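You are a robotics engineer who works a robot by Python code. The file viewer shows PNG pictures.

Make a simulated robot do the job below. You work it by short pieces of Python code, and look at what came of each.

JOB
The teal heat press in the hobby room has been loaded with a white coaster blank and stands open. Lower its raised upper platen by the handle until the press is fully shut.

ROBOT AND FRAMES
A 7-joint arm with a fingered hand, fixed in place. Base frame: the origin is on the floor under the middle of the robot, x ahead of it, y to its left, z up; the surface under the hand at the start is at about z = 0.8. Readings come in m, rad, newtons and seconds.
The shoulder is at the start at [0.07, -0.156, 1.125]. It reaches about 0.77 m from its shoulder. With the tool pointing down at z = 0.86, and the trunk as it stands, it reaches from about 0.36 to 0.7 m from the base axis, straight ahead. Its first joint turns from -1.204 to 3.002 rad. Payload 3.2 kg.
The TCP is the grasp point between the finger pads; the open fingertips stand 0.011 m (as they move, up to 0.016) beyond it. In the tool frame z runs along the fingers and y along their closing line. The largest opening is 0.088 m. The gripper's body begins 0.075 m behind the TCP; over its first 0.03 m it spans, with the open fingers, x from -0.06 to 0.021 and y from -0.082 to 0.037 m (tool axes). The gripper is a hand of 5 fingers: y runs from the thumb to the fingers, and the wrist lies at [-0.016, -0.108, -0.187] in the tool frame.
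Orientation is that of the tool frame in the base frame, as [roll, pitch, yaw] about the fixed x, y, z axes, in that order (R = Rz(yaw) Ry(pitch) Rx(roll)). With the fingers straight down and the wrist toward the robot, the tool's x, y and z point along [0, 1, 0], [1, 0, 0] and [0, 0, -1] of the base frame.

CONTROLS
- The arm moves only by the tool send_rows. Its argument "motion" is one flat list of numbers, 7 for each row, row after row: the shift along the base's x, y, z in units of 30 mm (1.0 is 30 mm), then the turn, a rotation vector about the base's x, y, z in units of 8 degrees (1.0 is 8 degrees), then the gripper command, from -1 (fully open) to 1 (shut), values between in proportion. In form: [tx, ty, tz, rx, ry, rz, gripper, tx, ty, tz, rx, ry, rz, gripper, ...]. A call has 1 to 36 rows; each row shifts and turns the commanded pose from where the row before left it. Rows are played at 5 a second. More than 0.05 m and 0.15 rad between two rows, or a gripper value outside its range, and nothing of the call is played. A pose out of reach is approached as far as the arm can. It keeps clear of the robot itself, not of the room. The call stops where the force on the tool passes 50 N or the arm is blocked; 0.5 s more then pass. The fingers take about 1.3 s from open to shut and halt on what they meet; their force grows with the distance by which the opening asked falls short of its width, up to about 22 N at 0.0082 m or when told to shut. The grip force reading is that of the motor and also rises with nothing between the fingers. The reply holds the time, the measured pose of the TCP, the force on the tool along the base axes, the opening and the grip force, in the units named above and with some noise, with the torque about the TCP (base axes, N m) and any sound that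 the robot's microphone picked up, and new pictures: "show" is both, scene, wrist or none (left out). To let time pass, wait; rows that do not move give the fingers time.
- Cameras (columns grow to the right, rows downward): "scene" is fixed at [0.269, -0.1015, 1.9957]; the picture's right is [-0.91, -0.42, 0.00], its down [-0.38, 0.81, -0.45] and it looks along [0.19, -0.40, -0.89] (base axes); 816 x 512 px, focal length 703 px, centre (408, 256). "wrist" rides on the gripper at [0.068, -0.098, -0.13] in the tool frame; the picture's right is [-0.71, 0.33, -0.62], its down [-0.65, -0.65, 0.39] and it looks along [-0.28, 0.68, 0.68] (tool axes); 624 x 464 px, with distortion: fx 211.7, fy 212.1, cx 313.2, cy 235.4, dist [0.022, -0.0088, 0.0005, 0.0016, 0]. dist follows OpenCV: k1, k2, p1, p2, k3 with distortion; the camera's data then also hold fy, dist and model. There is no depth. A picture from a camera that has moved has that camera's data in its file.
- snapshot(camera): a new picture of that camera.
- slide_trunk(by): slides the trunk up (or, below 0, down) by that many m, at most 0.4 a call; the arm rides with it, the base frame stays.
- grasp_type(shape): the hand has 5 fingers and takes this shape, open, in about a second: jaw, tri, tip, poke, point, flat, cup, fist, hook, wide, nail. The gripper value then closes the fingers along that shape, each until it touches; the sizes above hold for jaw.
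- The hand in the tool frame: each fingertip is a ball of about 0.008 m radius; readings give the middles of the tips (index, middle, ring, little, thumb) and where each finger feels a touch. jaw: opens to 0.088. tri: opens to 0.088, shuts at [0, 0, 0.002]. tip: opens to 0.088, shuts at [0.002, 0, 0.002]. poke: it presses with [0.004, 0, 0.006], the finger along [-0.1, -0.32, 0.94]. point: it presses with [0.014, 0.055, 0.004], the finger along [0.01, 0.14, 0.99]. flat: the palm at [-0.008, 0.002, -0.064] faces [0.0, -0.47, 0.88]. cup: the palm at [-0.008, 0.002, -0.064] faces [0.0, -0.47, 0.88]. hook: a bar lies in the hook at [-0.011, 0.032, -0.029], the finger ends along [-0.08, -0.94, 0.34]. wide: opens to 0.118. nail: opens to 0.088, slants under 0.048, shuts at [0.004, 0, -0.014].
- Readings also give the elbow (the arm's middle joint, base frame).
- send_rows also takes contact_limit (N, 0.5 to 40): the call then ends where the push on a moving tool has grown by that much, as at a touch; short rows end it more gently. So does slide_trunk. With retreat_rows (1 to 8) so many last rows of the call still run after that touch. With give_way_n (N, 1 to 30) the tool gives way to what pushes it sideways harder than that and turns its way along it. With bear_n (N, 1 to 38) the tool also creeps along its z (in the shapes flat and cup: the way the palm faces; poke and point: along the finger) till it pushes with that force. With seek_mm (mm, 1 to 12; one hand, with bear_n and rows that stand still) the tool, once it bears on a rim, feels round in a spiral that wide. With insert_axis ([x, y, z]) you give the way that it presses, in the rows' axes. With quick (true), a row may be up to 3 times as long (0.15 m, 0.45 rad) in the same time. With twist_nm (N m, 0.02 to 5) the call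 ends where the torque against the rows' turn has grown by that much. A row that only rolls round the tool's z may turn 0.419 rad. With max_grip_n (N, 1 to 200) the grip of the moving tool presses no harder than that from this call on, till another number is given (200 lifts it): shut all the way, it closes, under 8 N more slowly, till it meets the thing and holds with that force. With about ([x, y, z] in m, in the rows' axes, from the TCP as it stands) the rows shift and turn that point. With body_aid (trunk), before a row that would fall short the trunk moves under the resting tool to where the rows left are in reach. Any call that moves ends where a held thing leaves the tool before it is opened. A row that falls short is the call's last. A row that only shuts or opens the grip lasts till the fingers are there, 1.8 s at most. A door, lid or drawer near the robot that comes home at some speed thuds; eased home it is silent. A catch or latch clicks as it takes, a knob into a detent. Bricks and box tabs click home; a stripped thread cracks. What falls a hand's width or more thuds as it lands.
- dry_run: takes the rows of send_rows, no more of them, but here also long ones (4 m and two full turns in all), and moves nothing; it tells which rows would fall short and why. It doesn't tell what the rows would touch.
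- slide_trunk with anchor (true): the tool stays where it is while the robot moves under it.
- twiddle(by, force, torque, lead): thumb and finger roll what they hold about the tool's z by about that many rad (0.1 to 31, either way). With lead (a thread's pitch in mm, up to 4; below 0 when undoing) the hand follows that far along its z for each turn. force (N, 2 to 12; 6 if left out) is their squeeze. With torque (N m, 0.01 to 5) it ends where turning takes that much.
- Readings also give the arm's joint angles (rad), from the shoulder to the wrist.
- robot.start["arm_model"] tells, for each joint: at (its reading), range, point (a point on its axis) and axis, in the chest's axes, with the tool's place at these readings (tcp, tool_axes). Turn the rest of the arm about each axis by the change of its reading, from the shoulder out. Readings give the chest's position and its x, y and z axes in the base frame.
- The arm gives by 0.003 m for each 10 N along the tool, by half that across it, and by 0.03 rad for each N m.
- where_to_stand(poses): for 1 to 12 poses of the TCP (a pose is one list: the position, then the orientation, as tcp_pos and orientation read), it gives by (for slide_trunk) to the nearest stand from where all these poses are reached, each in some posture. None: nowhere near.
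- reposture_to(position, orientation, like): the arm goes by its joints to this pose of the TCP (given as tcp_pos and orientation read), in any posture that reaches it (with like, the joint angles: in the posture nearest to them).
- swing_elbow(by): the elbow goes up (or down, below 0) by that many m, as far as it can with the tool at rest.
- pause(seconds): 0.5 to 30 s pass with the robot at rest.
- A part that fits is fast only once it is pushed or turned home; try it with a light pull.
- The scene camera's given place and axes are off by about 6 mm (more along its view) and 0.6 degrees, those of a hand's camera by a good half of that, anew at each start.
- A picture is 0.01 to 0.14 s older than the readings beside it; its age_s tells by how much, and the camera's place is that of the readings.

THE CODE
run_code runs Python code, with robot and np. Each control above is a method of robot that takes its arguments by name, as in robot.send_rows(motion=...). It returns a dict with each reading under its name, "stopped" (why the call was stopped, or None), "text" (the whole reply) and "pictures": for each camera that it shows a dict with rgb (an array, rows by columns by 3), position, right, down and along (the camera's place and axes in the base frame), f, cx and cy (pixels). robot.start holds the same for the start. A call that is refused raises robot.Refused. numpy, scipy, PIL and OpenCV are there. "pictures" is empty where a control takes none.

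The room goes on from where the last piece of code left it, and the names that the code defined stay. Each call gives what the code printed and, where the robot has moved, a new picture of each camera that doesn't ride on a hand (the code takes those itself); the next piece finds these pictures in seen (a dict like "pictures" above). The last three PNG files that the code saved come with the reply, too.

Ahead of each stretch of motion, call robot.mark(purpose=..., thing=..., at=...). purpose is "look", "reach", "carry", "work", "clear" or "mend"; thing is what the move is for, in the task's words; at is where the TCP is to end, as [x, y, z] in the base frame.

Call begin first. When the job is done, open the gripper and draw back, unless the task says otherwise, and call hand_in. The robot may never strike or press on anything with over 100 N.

Request:
begin()

```text
The code runs in /workdir/runs/start0.
clock: 0.0
tcp_pos: [0.3972, -0.3724, 1.3412]
orientation: [3.14, -0.001, 1.57]
wrist_force: [0.5, -0.2, -0.1]
torque: [0.02, 0.0, 0.01]
finger_gap: 0.0877
gripper_force: 0.2
shape: jaw
fingertips: [[0.0088, 0.05, -0.0011], [-0.0096, 0.052, 0.003], [-0.0273, 0.0507, -0.0016], [-0.0462, 0.0472, -0.0202], [0.0007, -0.052, 0.0019]]
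joint angles: [2.679, -0.07, -1.51, 0.977, -1.974, 1.801, 2.199]
elbow: [0.1841, -0.1662, 1.3477]
trunk travel left (down, up): [-0.75, 0.09]
chest position: [-0.0002, -0.0018, 1.1248]
chest axes: [[1.0, -0.0002, -0.0003], [0.0002, 1.0, 0.0014], [0.0003, -0.0014, 1.0]]
at 0 s; pictures: scene
```

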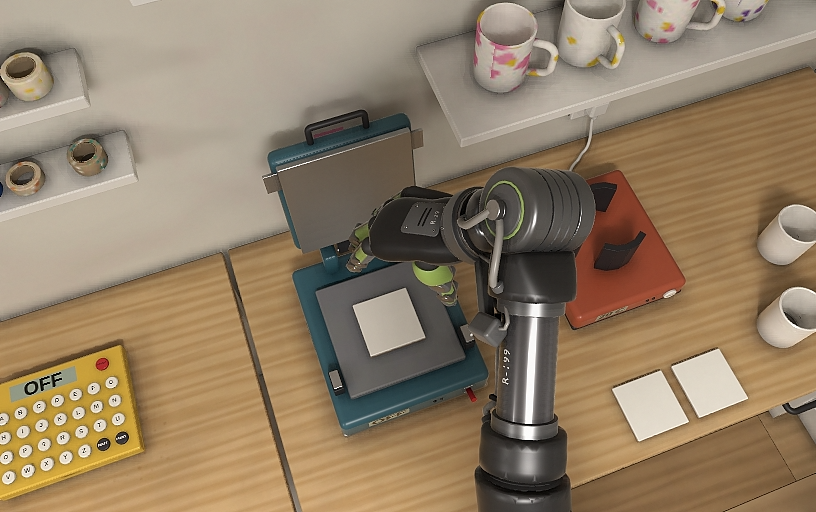

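```python
from PIL import Image
import pprint
print({k:v for k,v in robot.start.items() if k not in('pictures','text')})
s=robot.snapshot(camera='scene'); w=robot.snapshot(camera='wrist')
sc=s['pictures']['scene']; wr=w['pictures']['wrist']
print({k:v for k,v in sc.items() if k!='rgb'})
print({k:v for k,v in wr.items() if k!='rgb'})
Image.fromarray(sc['rgb']).crop((230,80,530,460)).resize((1200,1520),Image.LANCZOS).save('a.png')
Image.fromarray(wr['rgb']).resize((1248,928),Image.LANCZOS).save('b.png')
```

```text
{'stopped': None, 'clock': 0.0, 'tcp_pos': [0.3972, -0.3724, 1.3412], 'orientation': [3.14, -0.001, 1.57], 'wrist_force': [0.5, -0.2, -0.1], 'torque': [0.02, 0.0, 0.01], 'finger_gap': 0.0877, 'gripper_force': 0.2, 'shape': 'jaw', 'fingertips': [[0.0088, 0.05, -0.0011], [-0.0096, 0.052, 0.003], [-0.0273, 0.0507, -0.0016], [-0.0462, 0.0472, -0.0202], [0.0007, -0.052, 0.0019]], 'joint angles': [2.679, -0.07, -1.51, 0.977, -1.974, 1.801, 2.199], 'elbow': [0.1841, -0.1662, 1.3477], 'trunk travel left (down, up)': [-0.75, 0.09], 'chest position': [-0.0002, -0.0018, 1.1248], 'chest axes': [[1.0, -0.0002, -0.0003], [0.0002, 1.0, 0.0014], [0.0003, -0.0014, 1.0]], 'arm_model': {'at': [2.67856, -0.06999, -1.51023, 0.97738, -1.97344, 1.80135, 2.19964], 'range': [[-1.15192, 2.96706], [-0.40143, 2.56563], [-2.56563, 2.56563], [0.03491, 2.51327], [-2.86234, 2.86234], [-2.00713, 2.00713], [-3.00197, 3.00197]], 'point': [[0.0696, -0.0885, 0.0004], [0.0696, -0.1541, 0.0005], [0.1028, -0.1488, 0.067], [0.1827, -0.1644, 0.2233], [0.2227, -0.2232, 0.2948], [0.2884, -0.3848, 0.4038], [0.3216, -0.3849, 0.3599]], 'axis': [[0.0, -1.0, 0.0014], [0.8948, -0.0006, -0.4464], [0.4453, 0.0712, 0.8925], [0.8913, 0.0597, -0.4495], [0.3197, -0.7857, 0.5296], [0.6451, 0.5899, 0.4856], [0.6025, -0.0019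, -0.7981]], 'slides': [False, False, False, False, False, False, False], 'tcp': [0.3963, -0.369, 0.217], 'tool_axes': [[-0.0005, 1.0, -0.0028], [1.0, 0.0005, 0.0009], [0.0009, -0.0028, -1.0]]}}
{'position': array([ 0.269 , -0.1015,  1.9957]), 'right': array([-0.9063, -0.4227,  0.    ]), 'down': array([-0.3782,  0.8108, -0.4467]), 'along': array([ 0.1888, -0.4049, -0.8947]), 'f': 703.4, 'cx': 408.0, 'cy': 256.0, 'age_s': 0.058}
{'position': array([ 0.2999, -0.304 ,  1.4708]), 'right': array([ 0.3315, -0.7065,  0.6253]), 'down': array([-0.6542, -0.6497, -0.3872]), 'along': array([ 0.6798, -0.2807, -0.6775]), 'f': 211.7, 'cx': 313.2, 'cy': 235.4, 'fy': 212.1, 'dist': array([ 0.022 , -0.0088,  0.0005,  0.0016,  0.    ]), 'model': 'radial', 'age_s': 0.03}
at 0 s; pictures: a.png, b.png
```

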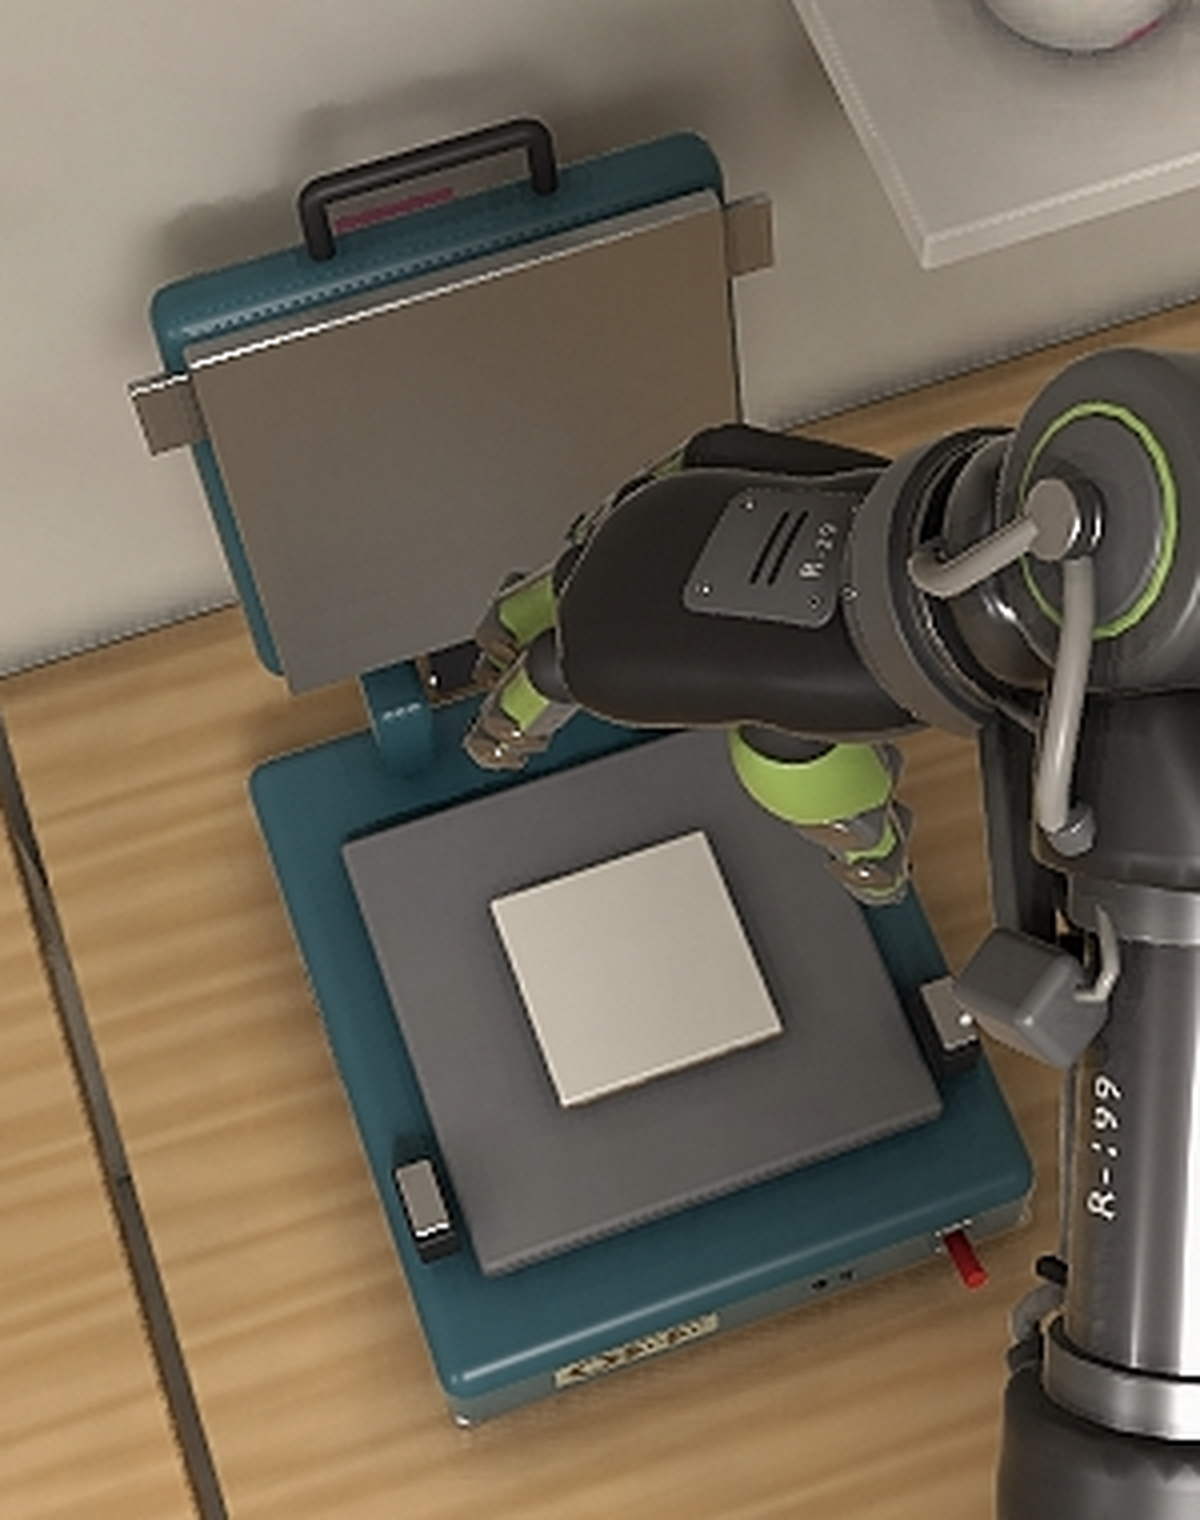

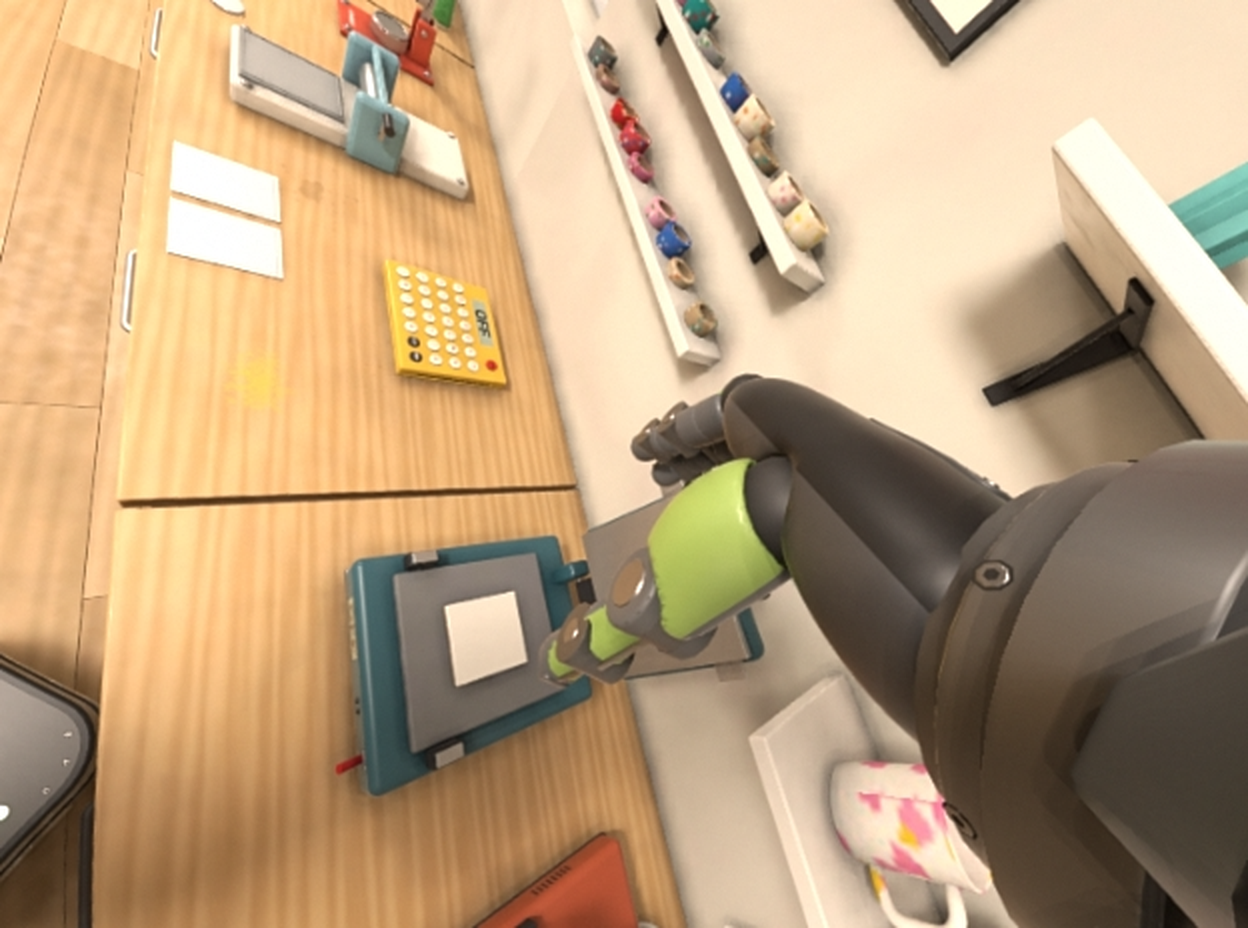

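```python
import cv2
def zoom(p,box,k,name):
    Image.fromarray(p['rgb']).crop(box).resize(((box[2]-box[0])*k,(box[3]-box[1])*k),Image.BICUBIC).save(name)
zoom(wr,(160,220,400,410),6,'a.png')
zoom(sc,(250,95,440,295),7,'b.png')
```

```text
at 0 s; pictures: a.png, b.png
```

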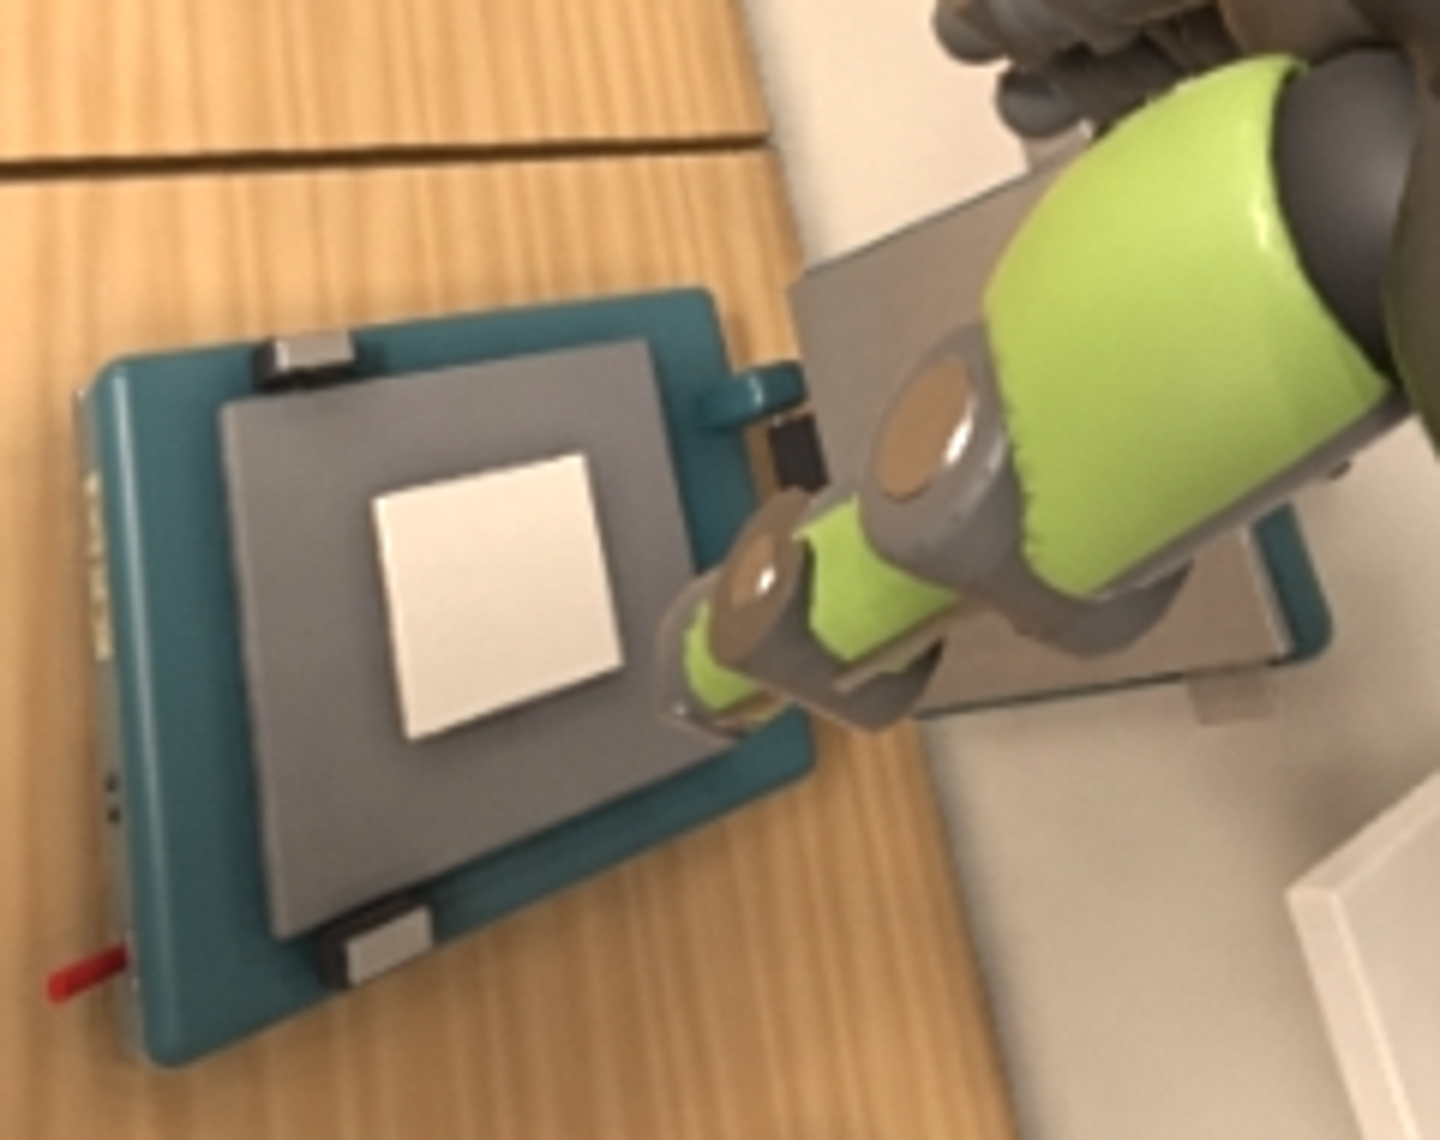

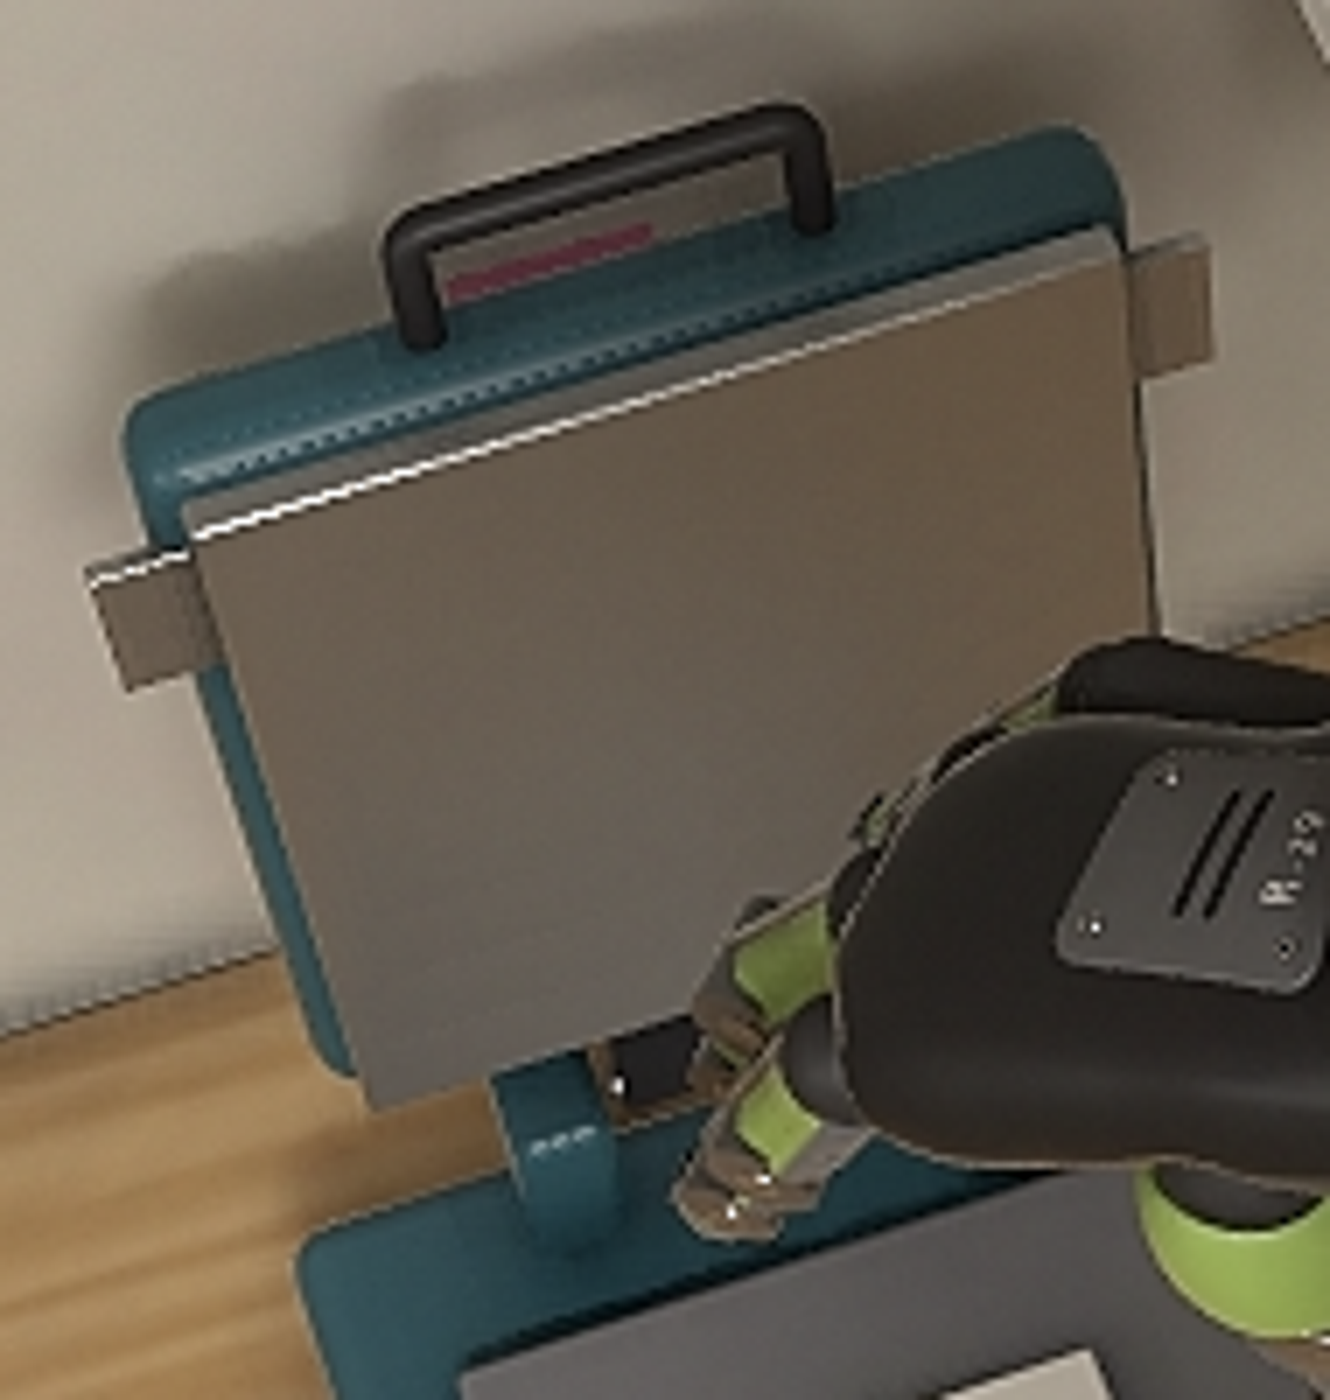

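```python
def ray(p,u,v):
    if 'dist' in p:
        K=np.array([[p['f'],0,p['cx']],[0,p['fy'],p['cy']],[0,0,1]])
        x,y=cv2.undistortPoints(np.array([[[u,v]]],float),K,np.array(p['dist']))[0,0]
    else: x=(u-p['cx'])/p['f'];y=(v-p['cy'])/p['f']
    d=x*p['right']+y*p['down']+p['along']; return np.array(p['position']),d/np.linalg.norm(d)
def proj(p,X):
    X=np.atleast_2d(X)-p['position']
    c=np.stack([X@p['right'],X@p['down'],X@p['along']],1)
    if 'dist' in p:
        K=np.array([[p['f'],0,p['cx']],[0,p['fy'],p['cy']],[0,0,1]])
        return cv2.projectPoints(c,np.zeros(3),np.zeros(3),K,np.array(p['dist']))[0][:,0]
    return np.stack([c[:,0]/c[:,2]*p['f']+p['cx'],c[:,1]/c[:,2]*p['f']+p['cy']],1)
def tri(rs):
    A=sum(np.eye(3)-np.outer(d,d) for o,d in rs); b=sum((np.eye(3)-np.outer(d,d))@o for o,d in rs)
    X=np.linalg.solve(A,b); return X,[float(np.linalg.norm(np.cross(X-o,d))) for o,d in rs]
S4=lambda x,y:(x/4+230,y/4+80)
S7=lambda x,y:(x/7+250,y/7+95)
W6=lambda x,y:(x/6+160,y/6+220)
pts={
'coast_BL':(S4(491,903),W6(583,455)),
'coast_BR':(S4(704,831),W6(623,663)),
'coast_FR':(S4(781,1028),W6(411,741)),
'coast_FL':(S4(565,1105),W6(374,499)),
'pad_BL':(S4(343,848),W6(645,339)),
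'pad_FL':(S4(483,1272),W6(222,407)),
'pad_FR':(S4(942,1108),W6(277,938)),
'plat_lowL':(S7(376,1112),W6(789,288)),
'plat_topR':(S7(1120,262),W6(1283,655)),
'tabR_top':(S7(1207,247),W6(1273,719)),
'tabR_low':(S7(1213,358),W6(1199,724)),
'red':(S4(977,1280),W6(55,987)),
'magL':(S4(421,1195),W6(315,349)),
'shelf':(S4(925,238),W6(1290,888)),
}
P={}
for k,(a,b) in pts.items():
    P[k],e=tri([ray(sc,*a),ray(wr,*b)]); print(k,P[k].round(4),np.round(e,4))
```

```text
coast_BL [ 0.5454 -0.4732  0.8964] [0.0013 0.0013]
coast_BR [ 0.4769 -0.5374  0.9042] [0.002 0.002]
coast_FR [ 0.409  -0.4689  0.9116] [0.0016 0.0016]
coast_FL [ 0.4737 -0.4021  0.9125] [0.0018 0.0018]
pad_BL [ 0.6166 -0.4719  0.8884] [0.0012 0.0012]
pad_FL [ 0.477  -0.3329  0.89  ] [0.0012 0.0012]
pad_FR [ 0.3324 -0.4411  0.9875] [0.0001 0.0001]
plat_lowL [ 0.6418 -0.4974  0.9687] [0.0003 0.0003]
plat_topR [ 0.5298 -0.6667  1.1541] [0.0004 0.0004]
tabR_top [ 0.5224 -0.6956  1.1284] [0.0004 0.0004]
tabR_low [ 0.5178 -0.6886  1.0988] [0.001 0.001]
red [ 0.2993 -0.4115  0.8976] [0.0014 0.0014]
magL [ 0.5095 -0.3455  0.9106] [0.0015 0.0015]
shelf [ 0.458  -0.6864  1.1538] [0.0017 0.0017]
at 0 s; pictures: none, as the robot has not moved
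```

```python
def avg(cam,n=6):
    ps=[robot.snapshot(camera=cam)['pictures'][cam] for i in range(n)]
    p=dict(ps[0]); p['rgb']=np.mean([q['rgb'] for q in ps],0).round().astype(np.uint8)
    for k in('position','right','down','along'): p[k]=np.mean([q[k] for q in ps],0)
    return p
sc=avg('scene');wr=avg('wrist')
zoom(sc,(280,230,500,445),6,'a.png')
zoom(sc,(0,330,160,510),7,'b.png')
zoom(wr,(180,115,300,260),9,'c.png')
```

```text
at 0 s; pictures: a.png, b.png, c.png
```

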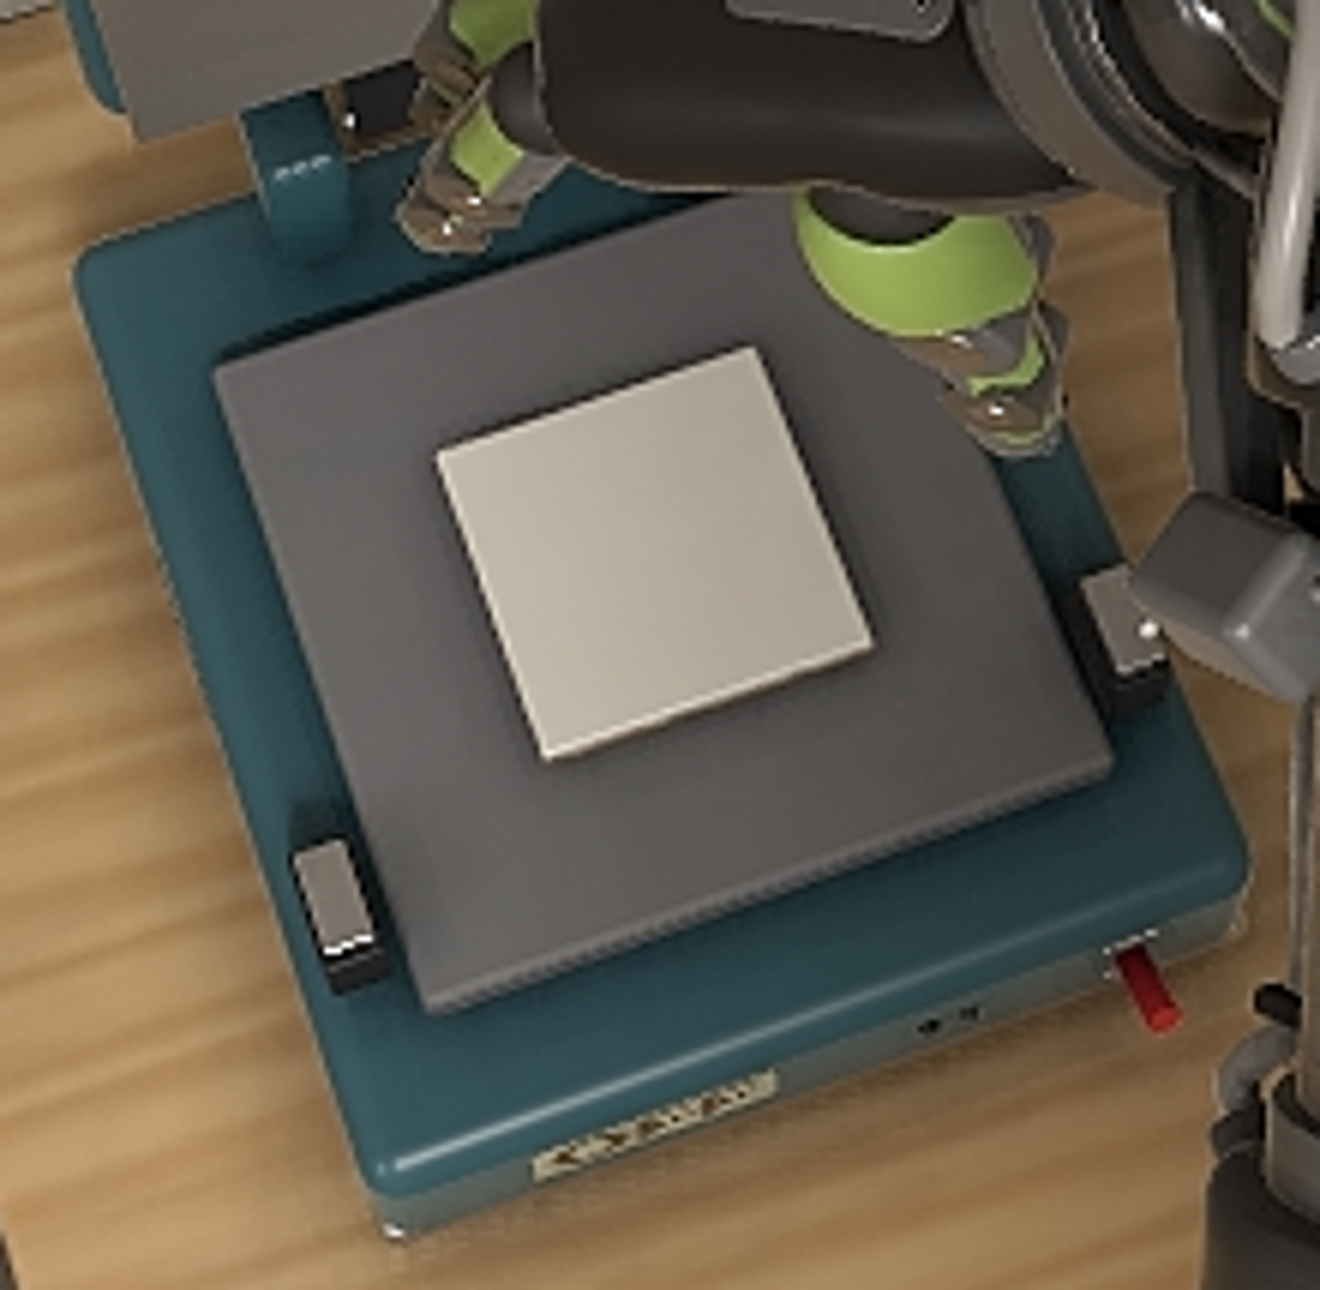

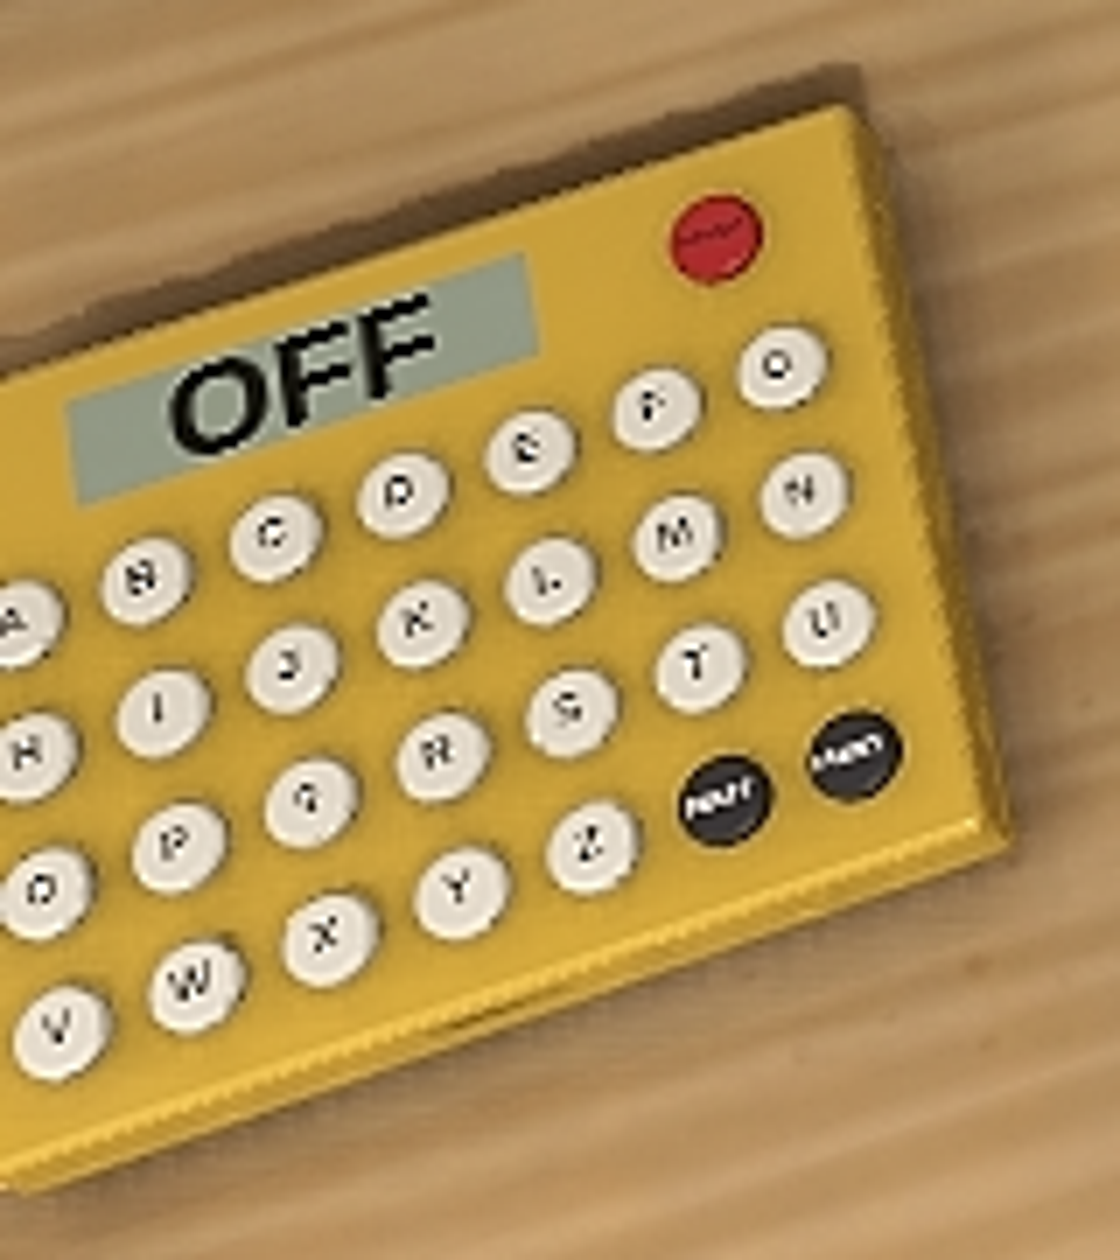

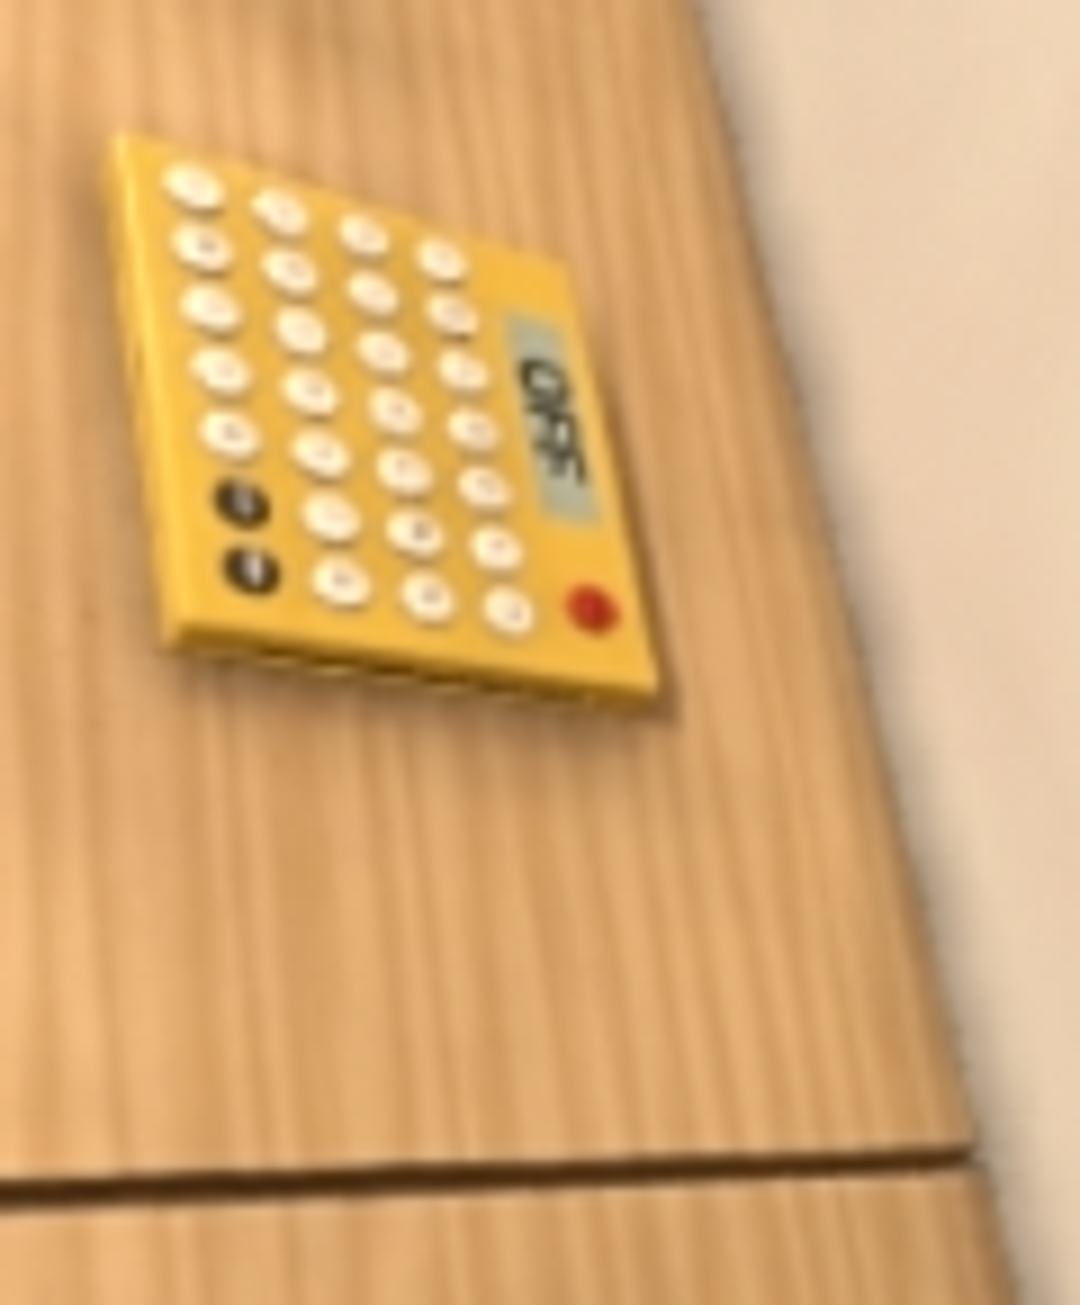

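```python
from scipy.optimize import least_squares
from scipy.spatial.transform import Rotation as Rot
S6=lambda x,y:(x/6+280,y/6+230)
SB=lambda x,y:(x/7,y/7+330)
W9=lambda x,y:(x/9+180,y/9+115)
W2=lambda x,y:(x/2,y/2)
free={'redbtn':(SB(714,238),W9(593,608)),'print':(SB(853,755),W9(253,570)),'next':(SB(724,800),W9(243,503)),
 'V':(SB(60,1031),W9(195,187)),'A':(SB(15,623),W9(442,259)),'G':(SB(781,366),W9(509,610)),
 'seam':((226,252),W9(975,1155)),'shelf':pts['shelf'],'red':(S6(1163,1018),W6(55,987)),
 'sh1':((135,180),W2(706,364)),}
free.pop('sh1')
def adj(p,d):
    q=dict(p);R=Rot.from_rotvec(d[3:]).as_matrix()
    q['position']=p['position']+d[:3]
    for k in('right','down','along'):q[k]=R@p[k]
    return q
names=['ox','oy','oz','yaw','w','d','cx','cy','cyaw','cs','ct','th','lb','lz','pw','pl','t0','t1','tw','mb','mz','ma']
x0=dict(ox=.475,oy=-.47,oz=.89,yaw=-.8,w=.1,d=.1,cx=0,cy=0,cyaw=0,cs=.048,ct=.004,th=1.5,lb=.135,lz=.08,pw=.1,pl=.2,t0=.155,t1=.185,tw=.125,mb=-.07,mz=.01,ma=.113)
def model(m):
    b=np.array([np.cos(m['yaw']),np.sin(m['yaw']),0]);a=np.array([b[1],-b[0],0]);z=np.array([0,0,1.]);O=np.array([m['ox'],m['oy'],m['oz']])
    F=lambda A,B,Z:O+A*a+B*b+Z*z
    M={}
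    for n,(i,j) in dict(BL=(-1,1),BR=(1,1),FR=(1,-1),FL=(-1,-1)).items():
        M['pad_'+n]=F(i*m['w'],j*m['d'],0)
        c,s=np.cos(m['cyaw']),np.sin(m['cyaw'])
        M['coast_'+n]=F(m['cx']+m['cs']*(c*i-s*j),m['cy']+m['cs']*(s*i+c*j),m['ct'])
    L=lambda A,l:F(A,m['lb']-l*np.cos(m['th']),m['lz']+l*np.sin(m['th']))
    M['plat_lowL']=L(-m['pw'],0);M['plat_topL']=L(-m['pw'],m['pl']);M['plat_topR']=L(m['pw'],m['pl'])
    for n,s in(('L',-1),('R',1)):
        M['tab%s_top'%n]=L(s*m['tw'],m['t1']);M['tab%s_low'%n]=L(s*m['tw'],m['t0']);M['mag'+n]=F(s*m['ma'],m['mb'],m['mz'])
    return M,(O,a,b)
obs=[('coast_BL',0,S6(436,455)),('coast_BR',0,S6(755,346)),('coast_FR',0,S6(873,643)),('coast_FL',0,S6(546,757)),
('pad_BL',0,S6(213,372)),('pad_FL',0,S6(424,1003)),('pad_FR',0,S6(1112,760)),('magL',0,S6(333,895)),('magR',0,S6(1123,618)),
('plat_lowL',0,S7(376,1112)),('plat_topL',0,S7(192,540)),('plat_topR',0,S7(1120,262)),('tabL_top',0,S7(90,585)),('tabL_low',0,S7(128,692)),('tabR_top',0,S7(1207,247)),('tabR_low',0,S7(1213,358)),
('magR',1,W6(388,944))]
for k in ['coast_BL','coast_BR','coast_FR','coast_FL','pad_BL','pad_FL','pad_FR','plat_lowL','plat_topR','tabR_top','tabR_low','magL']: obs.append((k,1,pts[k][1]))
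fk=list(free)
for k in fk: obs+= [(k,0,free[k][0]),(k,1,free[k][1])]
cams=[sc,wr]
def unpack(x):
    m=dict(zip(names,x));n=len(names)
    cs=[adj(sc,x[n:n+6])]+[adj(c,x[n+6:n+12]) for c in cams[1:]]
    M,fr=model(m)
    for i,k in enumerate(fk):M[k]=x[n+12+3*i:n+15+3*i]
    return m,cs,M,fr
def res(x):
    m,cs,M,fr=unpack(x);n=len(names)
    r=[(proj(cs[c],M[k])[0]-uv)/0.5 for k,c,uv in obs]
    r+=[x[n:n+3]/.005,x[n+3:n+6]/.007,x[n+6:n+9]/.003,x[n+9:n+12]/.004,[(m['ct']-.004)/.002,(m['pl']-2*m['d'])/.005,(m['pw']-m['w'])/.005]]
    return np.concatenate(r)
X0=np.concatenate([[x0[k] for k in names],np.zeros(12)]+[tri([ray(sc,*free[k][0]),ray(wr,*free[k][1])])[0] for k in fk])
sol=least_squares(res,X0,loss='soft_l1')
m,cs,M,(O,a,b)=unpack(sol.x);sd=np.sqrt(np.diag(np.linalg.inv(sol.jac.T@sol.jac)))
for i,k in enumerate(names):print(k,round(m[k],4),round(sd[i],4))
print(sol.x[len(names):len(names)+12].round(4),sol.cost)
for k in M:print(k,M[k].round(4),np.round([(M[k]-O)@a,(M[k]-O)@b],4))
print(np.abs(sol.fun).max())
```

```text
ox 0.4802 0.0043
oy -0.4728 0.0045
oz 0.8791 0.0099
yaw -0.7877 0.0048
w 0.0995 0.0013
d 0.0988 0.0013
cx 0.0006 0.0006
cy 0.0026 0.001
cyaw 0.005 0.0065
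cs 0.0482 0.0007
ct 0.0045 0.002
th 1.7591 0.0221
lb 0.1381 0.0037
lz 0.0744 0.0066
pw 0.1007 0.0013
pl 0.1963 0.005
t0 0.1589 0.0043
t1 0.1916 0.0049
tw 0.1221 0.0015
mb -0.0666 0.0024
mz 0.0169 0.0066
ma 0.1139 0.0016
[ 0.0004  0.0008 -0.0003  0.0037 -0.0016 -0.0041 -0.0001 -0.0003  0.0001
 -0.0001  0.0002  0.0013] 18.38388533816739
pad_BL [ 0.6204 -0.4726  0.8791] [-0.0995  0.0988]
coast_BL [ 0.5497 -0.4749  0.8836] [-0.0479  0.0505]
pad_BR [ 0.4793 -0.6131  0.8791] [0.0995 0.0988]
coast_BR [ 0.4818 -0.5432  0.8836] [0.0485 0.051 ]
pad_FR [ 0.3399 -0.473   0.8791] [ 0.0995 -0.0988]
coast_FR [ 0.4135 -0.4752  0.8836] [ 0.049  -0.0453]
pad_FL [ 0.481  -0.3326  0.8791] [-0.0995 -0.0988]
coast_FL [ 0.4814 -0.4069  0.8836] [-0.0474 -0.0458]
plat_lowL [ 0.649  -0.4997  0.9535] [-0.1007  0.1381]
plat_topL [ 0.6749 -0.5257  1.1463] [-0.1007  0.1749]
plat_topR [ 0.5322 -0.6678  1.1463] [0.1007 0.1749]
tabL_top [ 0.6895 -0.51    1.1417] [-0.1221  0.174 ]
tabL_low [ 0.6852 -0.5057  1.1096] [-0.1221  0.1679]
magL [ 0.5139 -0.3452  0.896 ] [-0.1139 -0.0666]
tabR_top [ 0.5164 -0.6823  1.1417] [0.1221 0.174 ]
tabR_low [ 0.5121 -0.6779  1.1096] [0.1221 0.1679]
magR [ 0.3524 -0.506   0.896 ] [ 0.1139 -0.0666]
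redbtn [ 0.9083 -0.2163  0.8263] [-0.4844  0.1202]
print [ 0.8043 -0.1257  0.8249] [-0.4746 -0.0174]
next [ 0.8255 -0.1043  0.8254] [-0.5047 -0.0176]
V [0.9315 0.0028 0.8281] [-0.6554 -0.0186]
A [ 1.0014 -0.0679  0.8289] [-0.6551  0.0808]
G [ 0.8725 -0.196   0.8296] [-0.4733  0.0806]
seam [ 0.8371 -0.4987  0.8047] [-0.2347  0.2701]
shelf [ 0.4546 -0.6774  1.161 ] [0.1625 0.127 ]
red [ 0.3008 -0.4203  0.8497] [ 0.0901 -0.1637]
4.743837617883855
at 0 s; pictures: none, as the robot has not moved
```

```python
Z=np.array([0,0,1.])
def loc(X): return np.array([(X-O)@a,(X-O)@b,X[2]])
def onplane(p,uv,n,X):
    o,d=ray(p,*uv);return o+d*((X-o)@n)/(d@n)
scA,wrA=cs
wall=O+0.27*b
for n,uv in dict(brk_bot=W2(988,397),shelf_back=W2(1062,243),shelf_back2=W2(1200,437),pic=W2(948,62)).items():
    print(n,loc(onplane(wrA,uv,b,wall)).round(3))
Xb=onplane(wrA,W2(1062,243),b,wall)
for n,uv in dict(front_low=W2(1053,147),front_top=W2(1090,118)).items():
    print(n,loc(onplane(wrA,uv,a,Xb)).round(3))
th=m['th'];ul=-np.cos(th)*b+np.sin(th)*Z;nl=np.sin(th)*b+np.cos(th)*Z
F0=O+m['lb']*b+m['lz']*Z
for off in(0.015,0.02,0.025,0.03,0.035):
    print(off,[ (loc(X).round(3),round((X-F0)@ul,3)) for X in [onplane(scA,S7(*q),nl,F0+off*nl) for q in[(408,238),(803,122),(424,335),(812,218)]]])
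for q in [(500,1075),(560,1140),(570,1250),(618,1085)]:
    print(q,loc(onplane(scA,S7(*q),a,O-0.05*a)).round(3))
zoom(sc,(295,100,385,155),14,'a.png');zoom(wr,(330,240,400,345),10,'b.png')
```

```text
brk_bot [-0.08   0.27   1.437]
shelf_back [-0.176  0.27   1.529]
shelf_back2 [0.006 0.27  1.529]
pic [-0.398  0.27   1.537]
front_low [-0.176  0.114  1.531]
front_top [-0.176  0.11   1.547]
0.015 [(array([-0.041,  0.199,  1.19 ]), np.float64(0.244)), (array([0.042, 0.199, 1.19 ]), np.float64(0.244)), (array([-0.043,  0.194,  1.165]), np.float64(0.218)), (array([0.041, 0.194, 1.165]), np.float64(0.218))]
0.02 [(array([-0.041,  0.203,  1.185]), np.float64(0.24)), (array([0.043, 0.203, 1.185]), np.float64(0.24)), (array([-0.042,  0.198,  1.159]), np.float64(0.213)), (array([0.042, 0.198, 1.159]), np.float64(0.214))]
0.025 [(array([-0.04 ,  0.207,  1.18 ]), np.float64(0.235)), (array([0.045, 0.207, 1.18 ]), np.float64(0.235)), (array([-0.042,  0.202,  1.153]), np.float64(0.208)), (array([0.043, 0.202, 1.154]), np.float64(0.209))]
0.03 [(array([-0.04 ,  0.211,  1.174]), np.float64(0.231)), (array([0.046, 0.211, 1.174]), np.float64(0.231)), (array([-0.041,  0.206,  1.148]), np.float64(0.204)), (array([0.044, 0.206, 1.148]), np.float64(0.204))]
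0.035 [(array([-0.039,  0.215,  1.169]), np.float64(0.226)), (array([0.047, 0.215, 1.169]), np.float64(0.226)), (array([-0.041,  0.21 ,  1.142]), np.float64(0.199)), (array([0.045, 0.21 , 1.143]), np.float64(0.2))]
(500, 1075) [-0.05   0.369  0.513]
(560, 1140) [-0.05   0.22   0.746]
(570, 1250) [-0.05   0.268  0.575]
(618, 1085) [-0.05   0.072  1.054]
at 0 s; pictures: a.png, b.png
```

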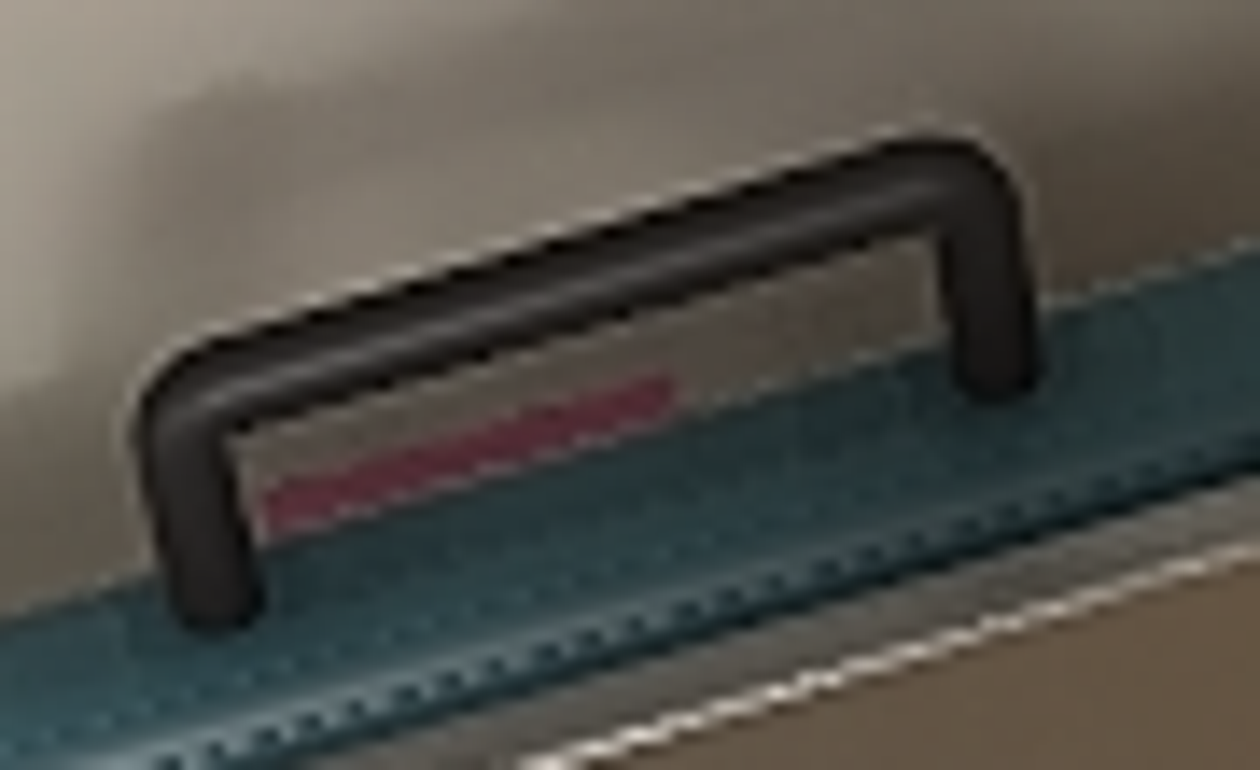

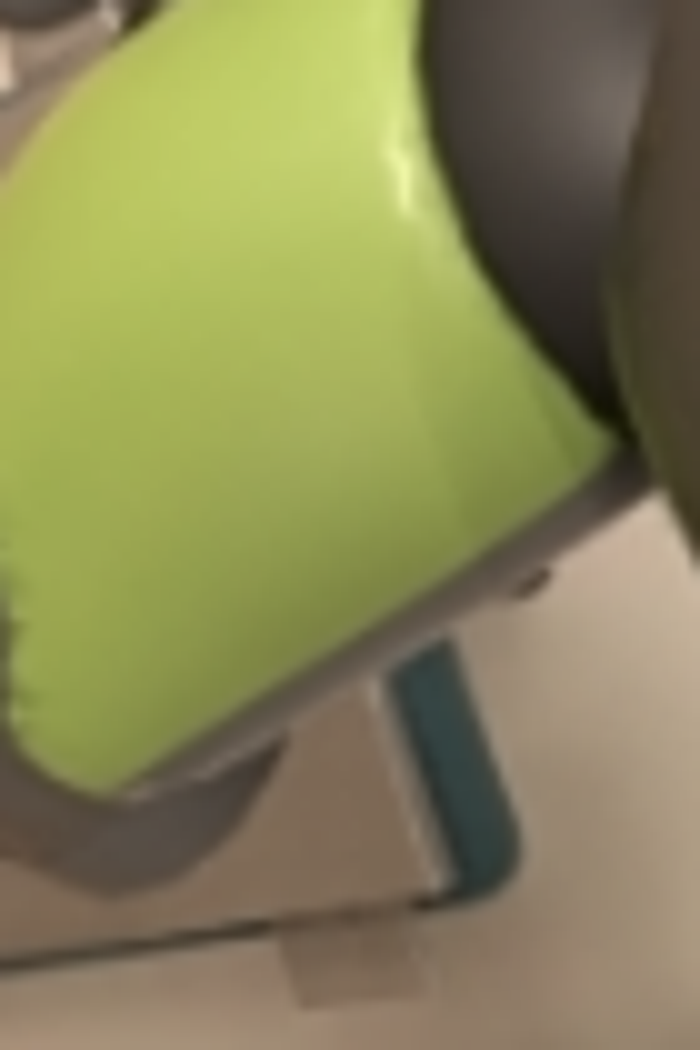

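```python
def Rt(phi):
    p=np.radians(phi);y=b*np.cos(p)+Z*np.sin(p);z=-Z*np.cos(p)+b*np.sin(p)
    return np.stack([np.cross(y,z),y,z],1)
def W(A,B,z): return np.array([O[0],O[1],0])+A*a+B*b+z*Z
def Rof(r): return Rot.from_euler('xyz',r['orientation']).as_matrix()
def rows(p0,R0,way):
    out=[]
    for p,R,g in way:
        out+=list((p-p0)/.03)+list(Rot.from_matrix(R@R0.T).as_rotvec()/np.radians(8))+[g];p0,R0=p,R
    return [float(v) for v in out]
Hb,Hz,rad=0.1475,0.9025,0.284
def arc(t,A=-0.005): t=np.radians(t);return W(A,Hb-rad*np.cos(t),Hz+rad*np.sin(t))
st=robot.start;p0=np.array(st['tcp_pos']);R0=Rof(st)
for ph0,ph1 in((30,50),(35,50),(40,50),(45,55),(40,60)):
    way=[(arc(102)-0.07*Rt(ph0)[:,2],Rt(ph0),0.)]
    for s in np.linspace(0,1,12): way.append((arc(102-101*s),Rt(ph0+(ph1-ph0)*s),0.))
    print(ph0,ph1,robot.dry_run(motion=rows(p0,R0,way))['text'])
    print(robot.where_to_stand(poses=[list(map(float,p))+list(map(float,Rot.from_matrix(R).as_euler('xyz'))) for p,R,g in way[1:]])['text'])
```

```text
30 50 would fall short: row 2, 7, 10, 11, 12, 13 (row 2: joint 7 at its end (1 is at the shoulder); short by 0.036 m and 0.0 rad; another posture of the arm reaches the last pose; with body_aid the robot looks for a place from which the rows are in reach)
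fingertips at the last pose, as now bent (base frame): [[0.416, -0.388, 0.946], [0.405, -0.404, 0.945], [0.39, -0.414, 0.947], [0.365, -0.415, 0.956], [0.364, -0.349, 0.866]]
by: None
35 50 would fall short: row 7, 10, 11, 12, 13 (row 7: the arm would meet the robot's body; short by 0.018 m and 0.017 rad; another posture of the arm reaches the last pose; with body_aid the robot looks for a place from which the rows are in reach)
fingertips at the last pose, as now bent (base frame): [[0.416, -0.388, 0.946], [0.405, -0.404, 0.945], [0.39, -0.414, 0.947], [0.365, -0.415, 0.956], [0.364, -0.349, 0.866]]
by: None
40 50 would fall short: row 7, 10, 11, 12, 13 (row 7: the arm would meet the robot's body; short by 0.022 m and 0.0 rad; another posture of the arm reaches the last pose; with body_aid the robot looks for a place from which the rows are in reach)
fingertips at the last pose, as now bent (base frame): [[0.416, -0.388, 0.946], [0.405, -0.404, 0.945], [0.39, -0.414, 0.947], [0.365, -0.415, 0.956], [0.364, -0.349, 0.866]]
by: None
45 55 would fall short: row 7, 9, 10, 11, 12, 13 (row 7: the arm would meet the robot's body; short by 0.035 m and 0.017 rad; another posture of the arm reaches the last pose; with body_aid the robot looks for a place from which the rows are in reach)
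fingertips at the last pose, as now bent (base frame): [[0.413, -0.385, 0.948], [0.403, -0.402, 0.948], [0.387, -0.412, 0.949], [0.362, -0.412, 0.957], [0.367, -0.352, 0.863]]
by: None
40 60 would fall short: row 7, 8, 9, 10, 11, 12, 13 (row 7: joint 1, 5, 7 at its end (1 is at the shoulder); short by 0.023 m and 0.017 rad; another posture of the arm reaches the last pose; with body_aid the robot looks for a place from which the rows are in reach)
fingertips at the last pose, as now bent (base frame): [[0.41, -0.382, 0.951], [0.4, -0.399, 0.95], [0.385, -0.409, 0.952], [0.359, -0.408, 0.958], [0.37, -0.355, 0.861]]
by: None
at 0 s; pictures: scene
```

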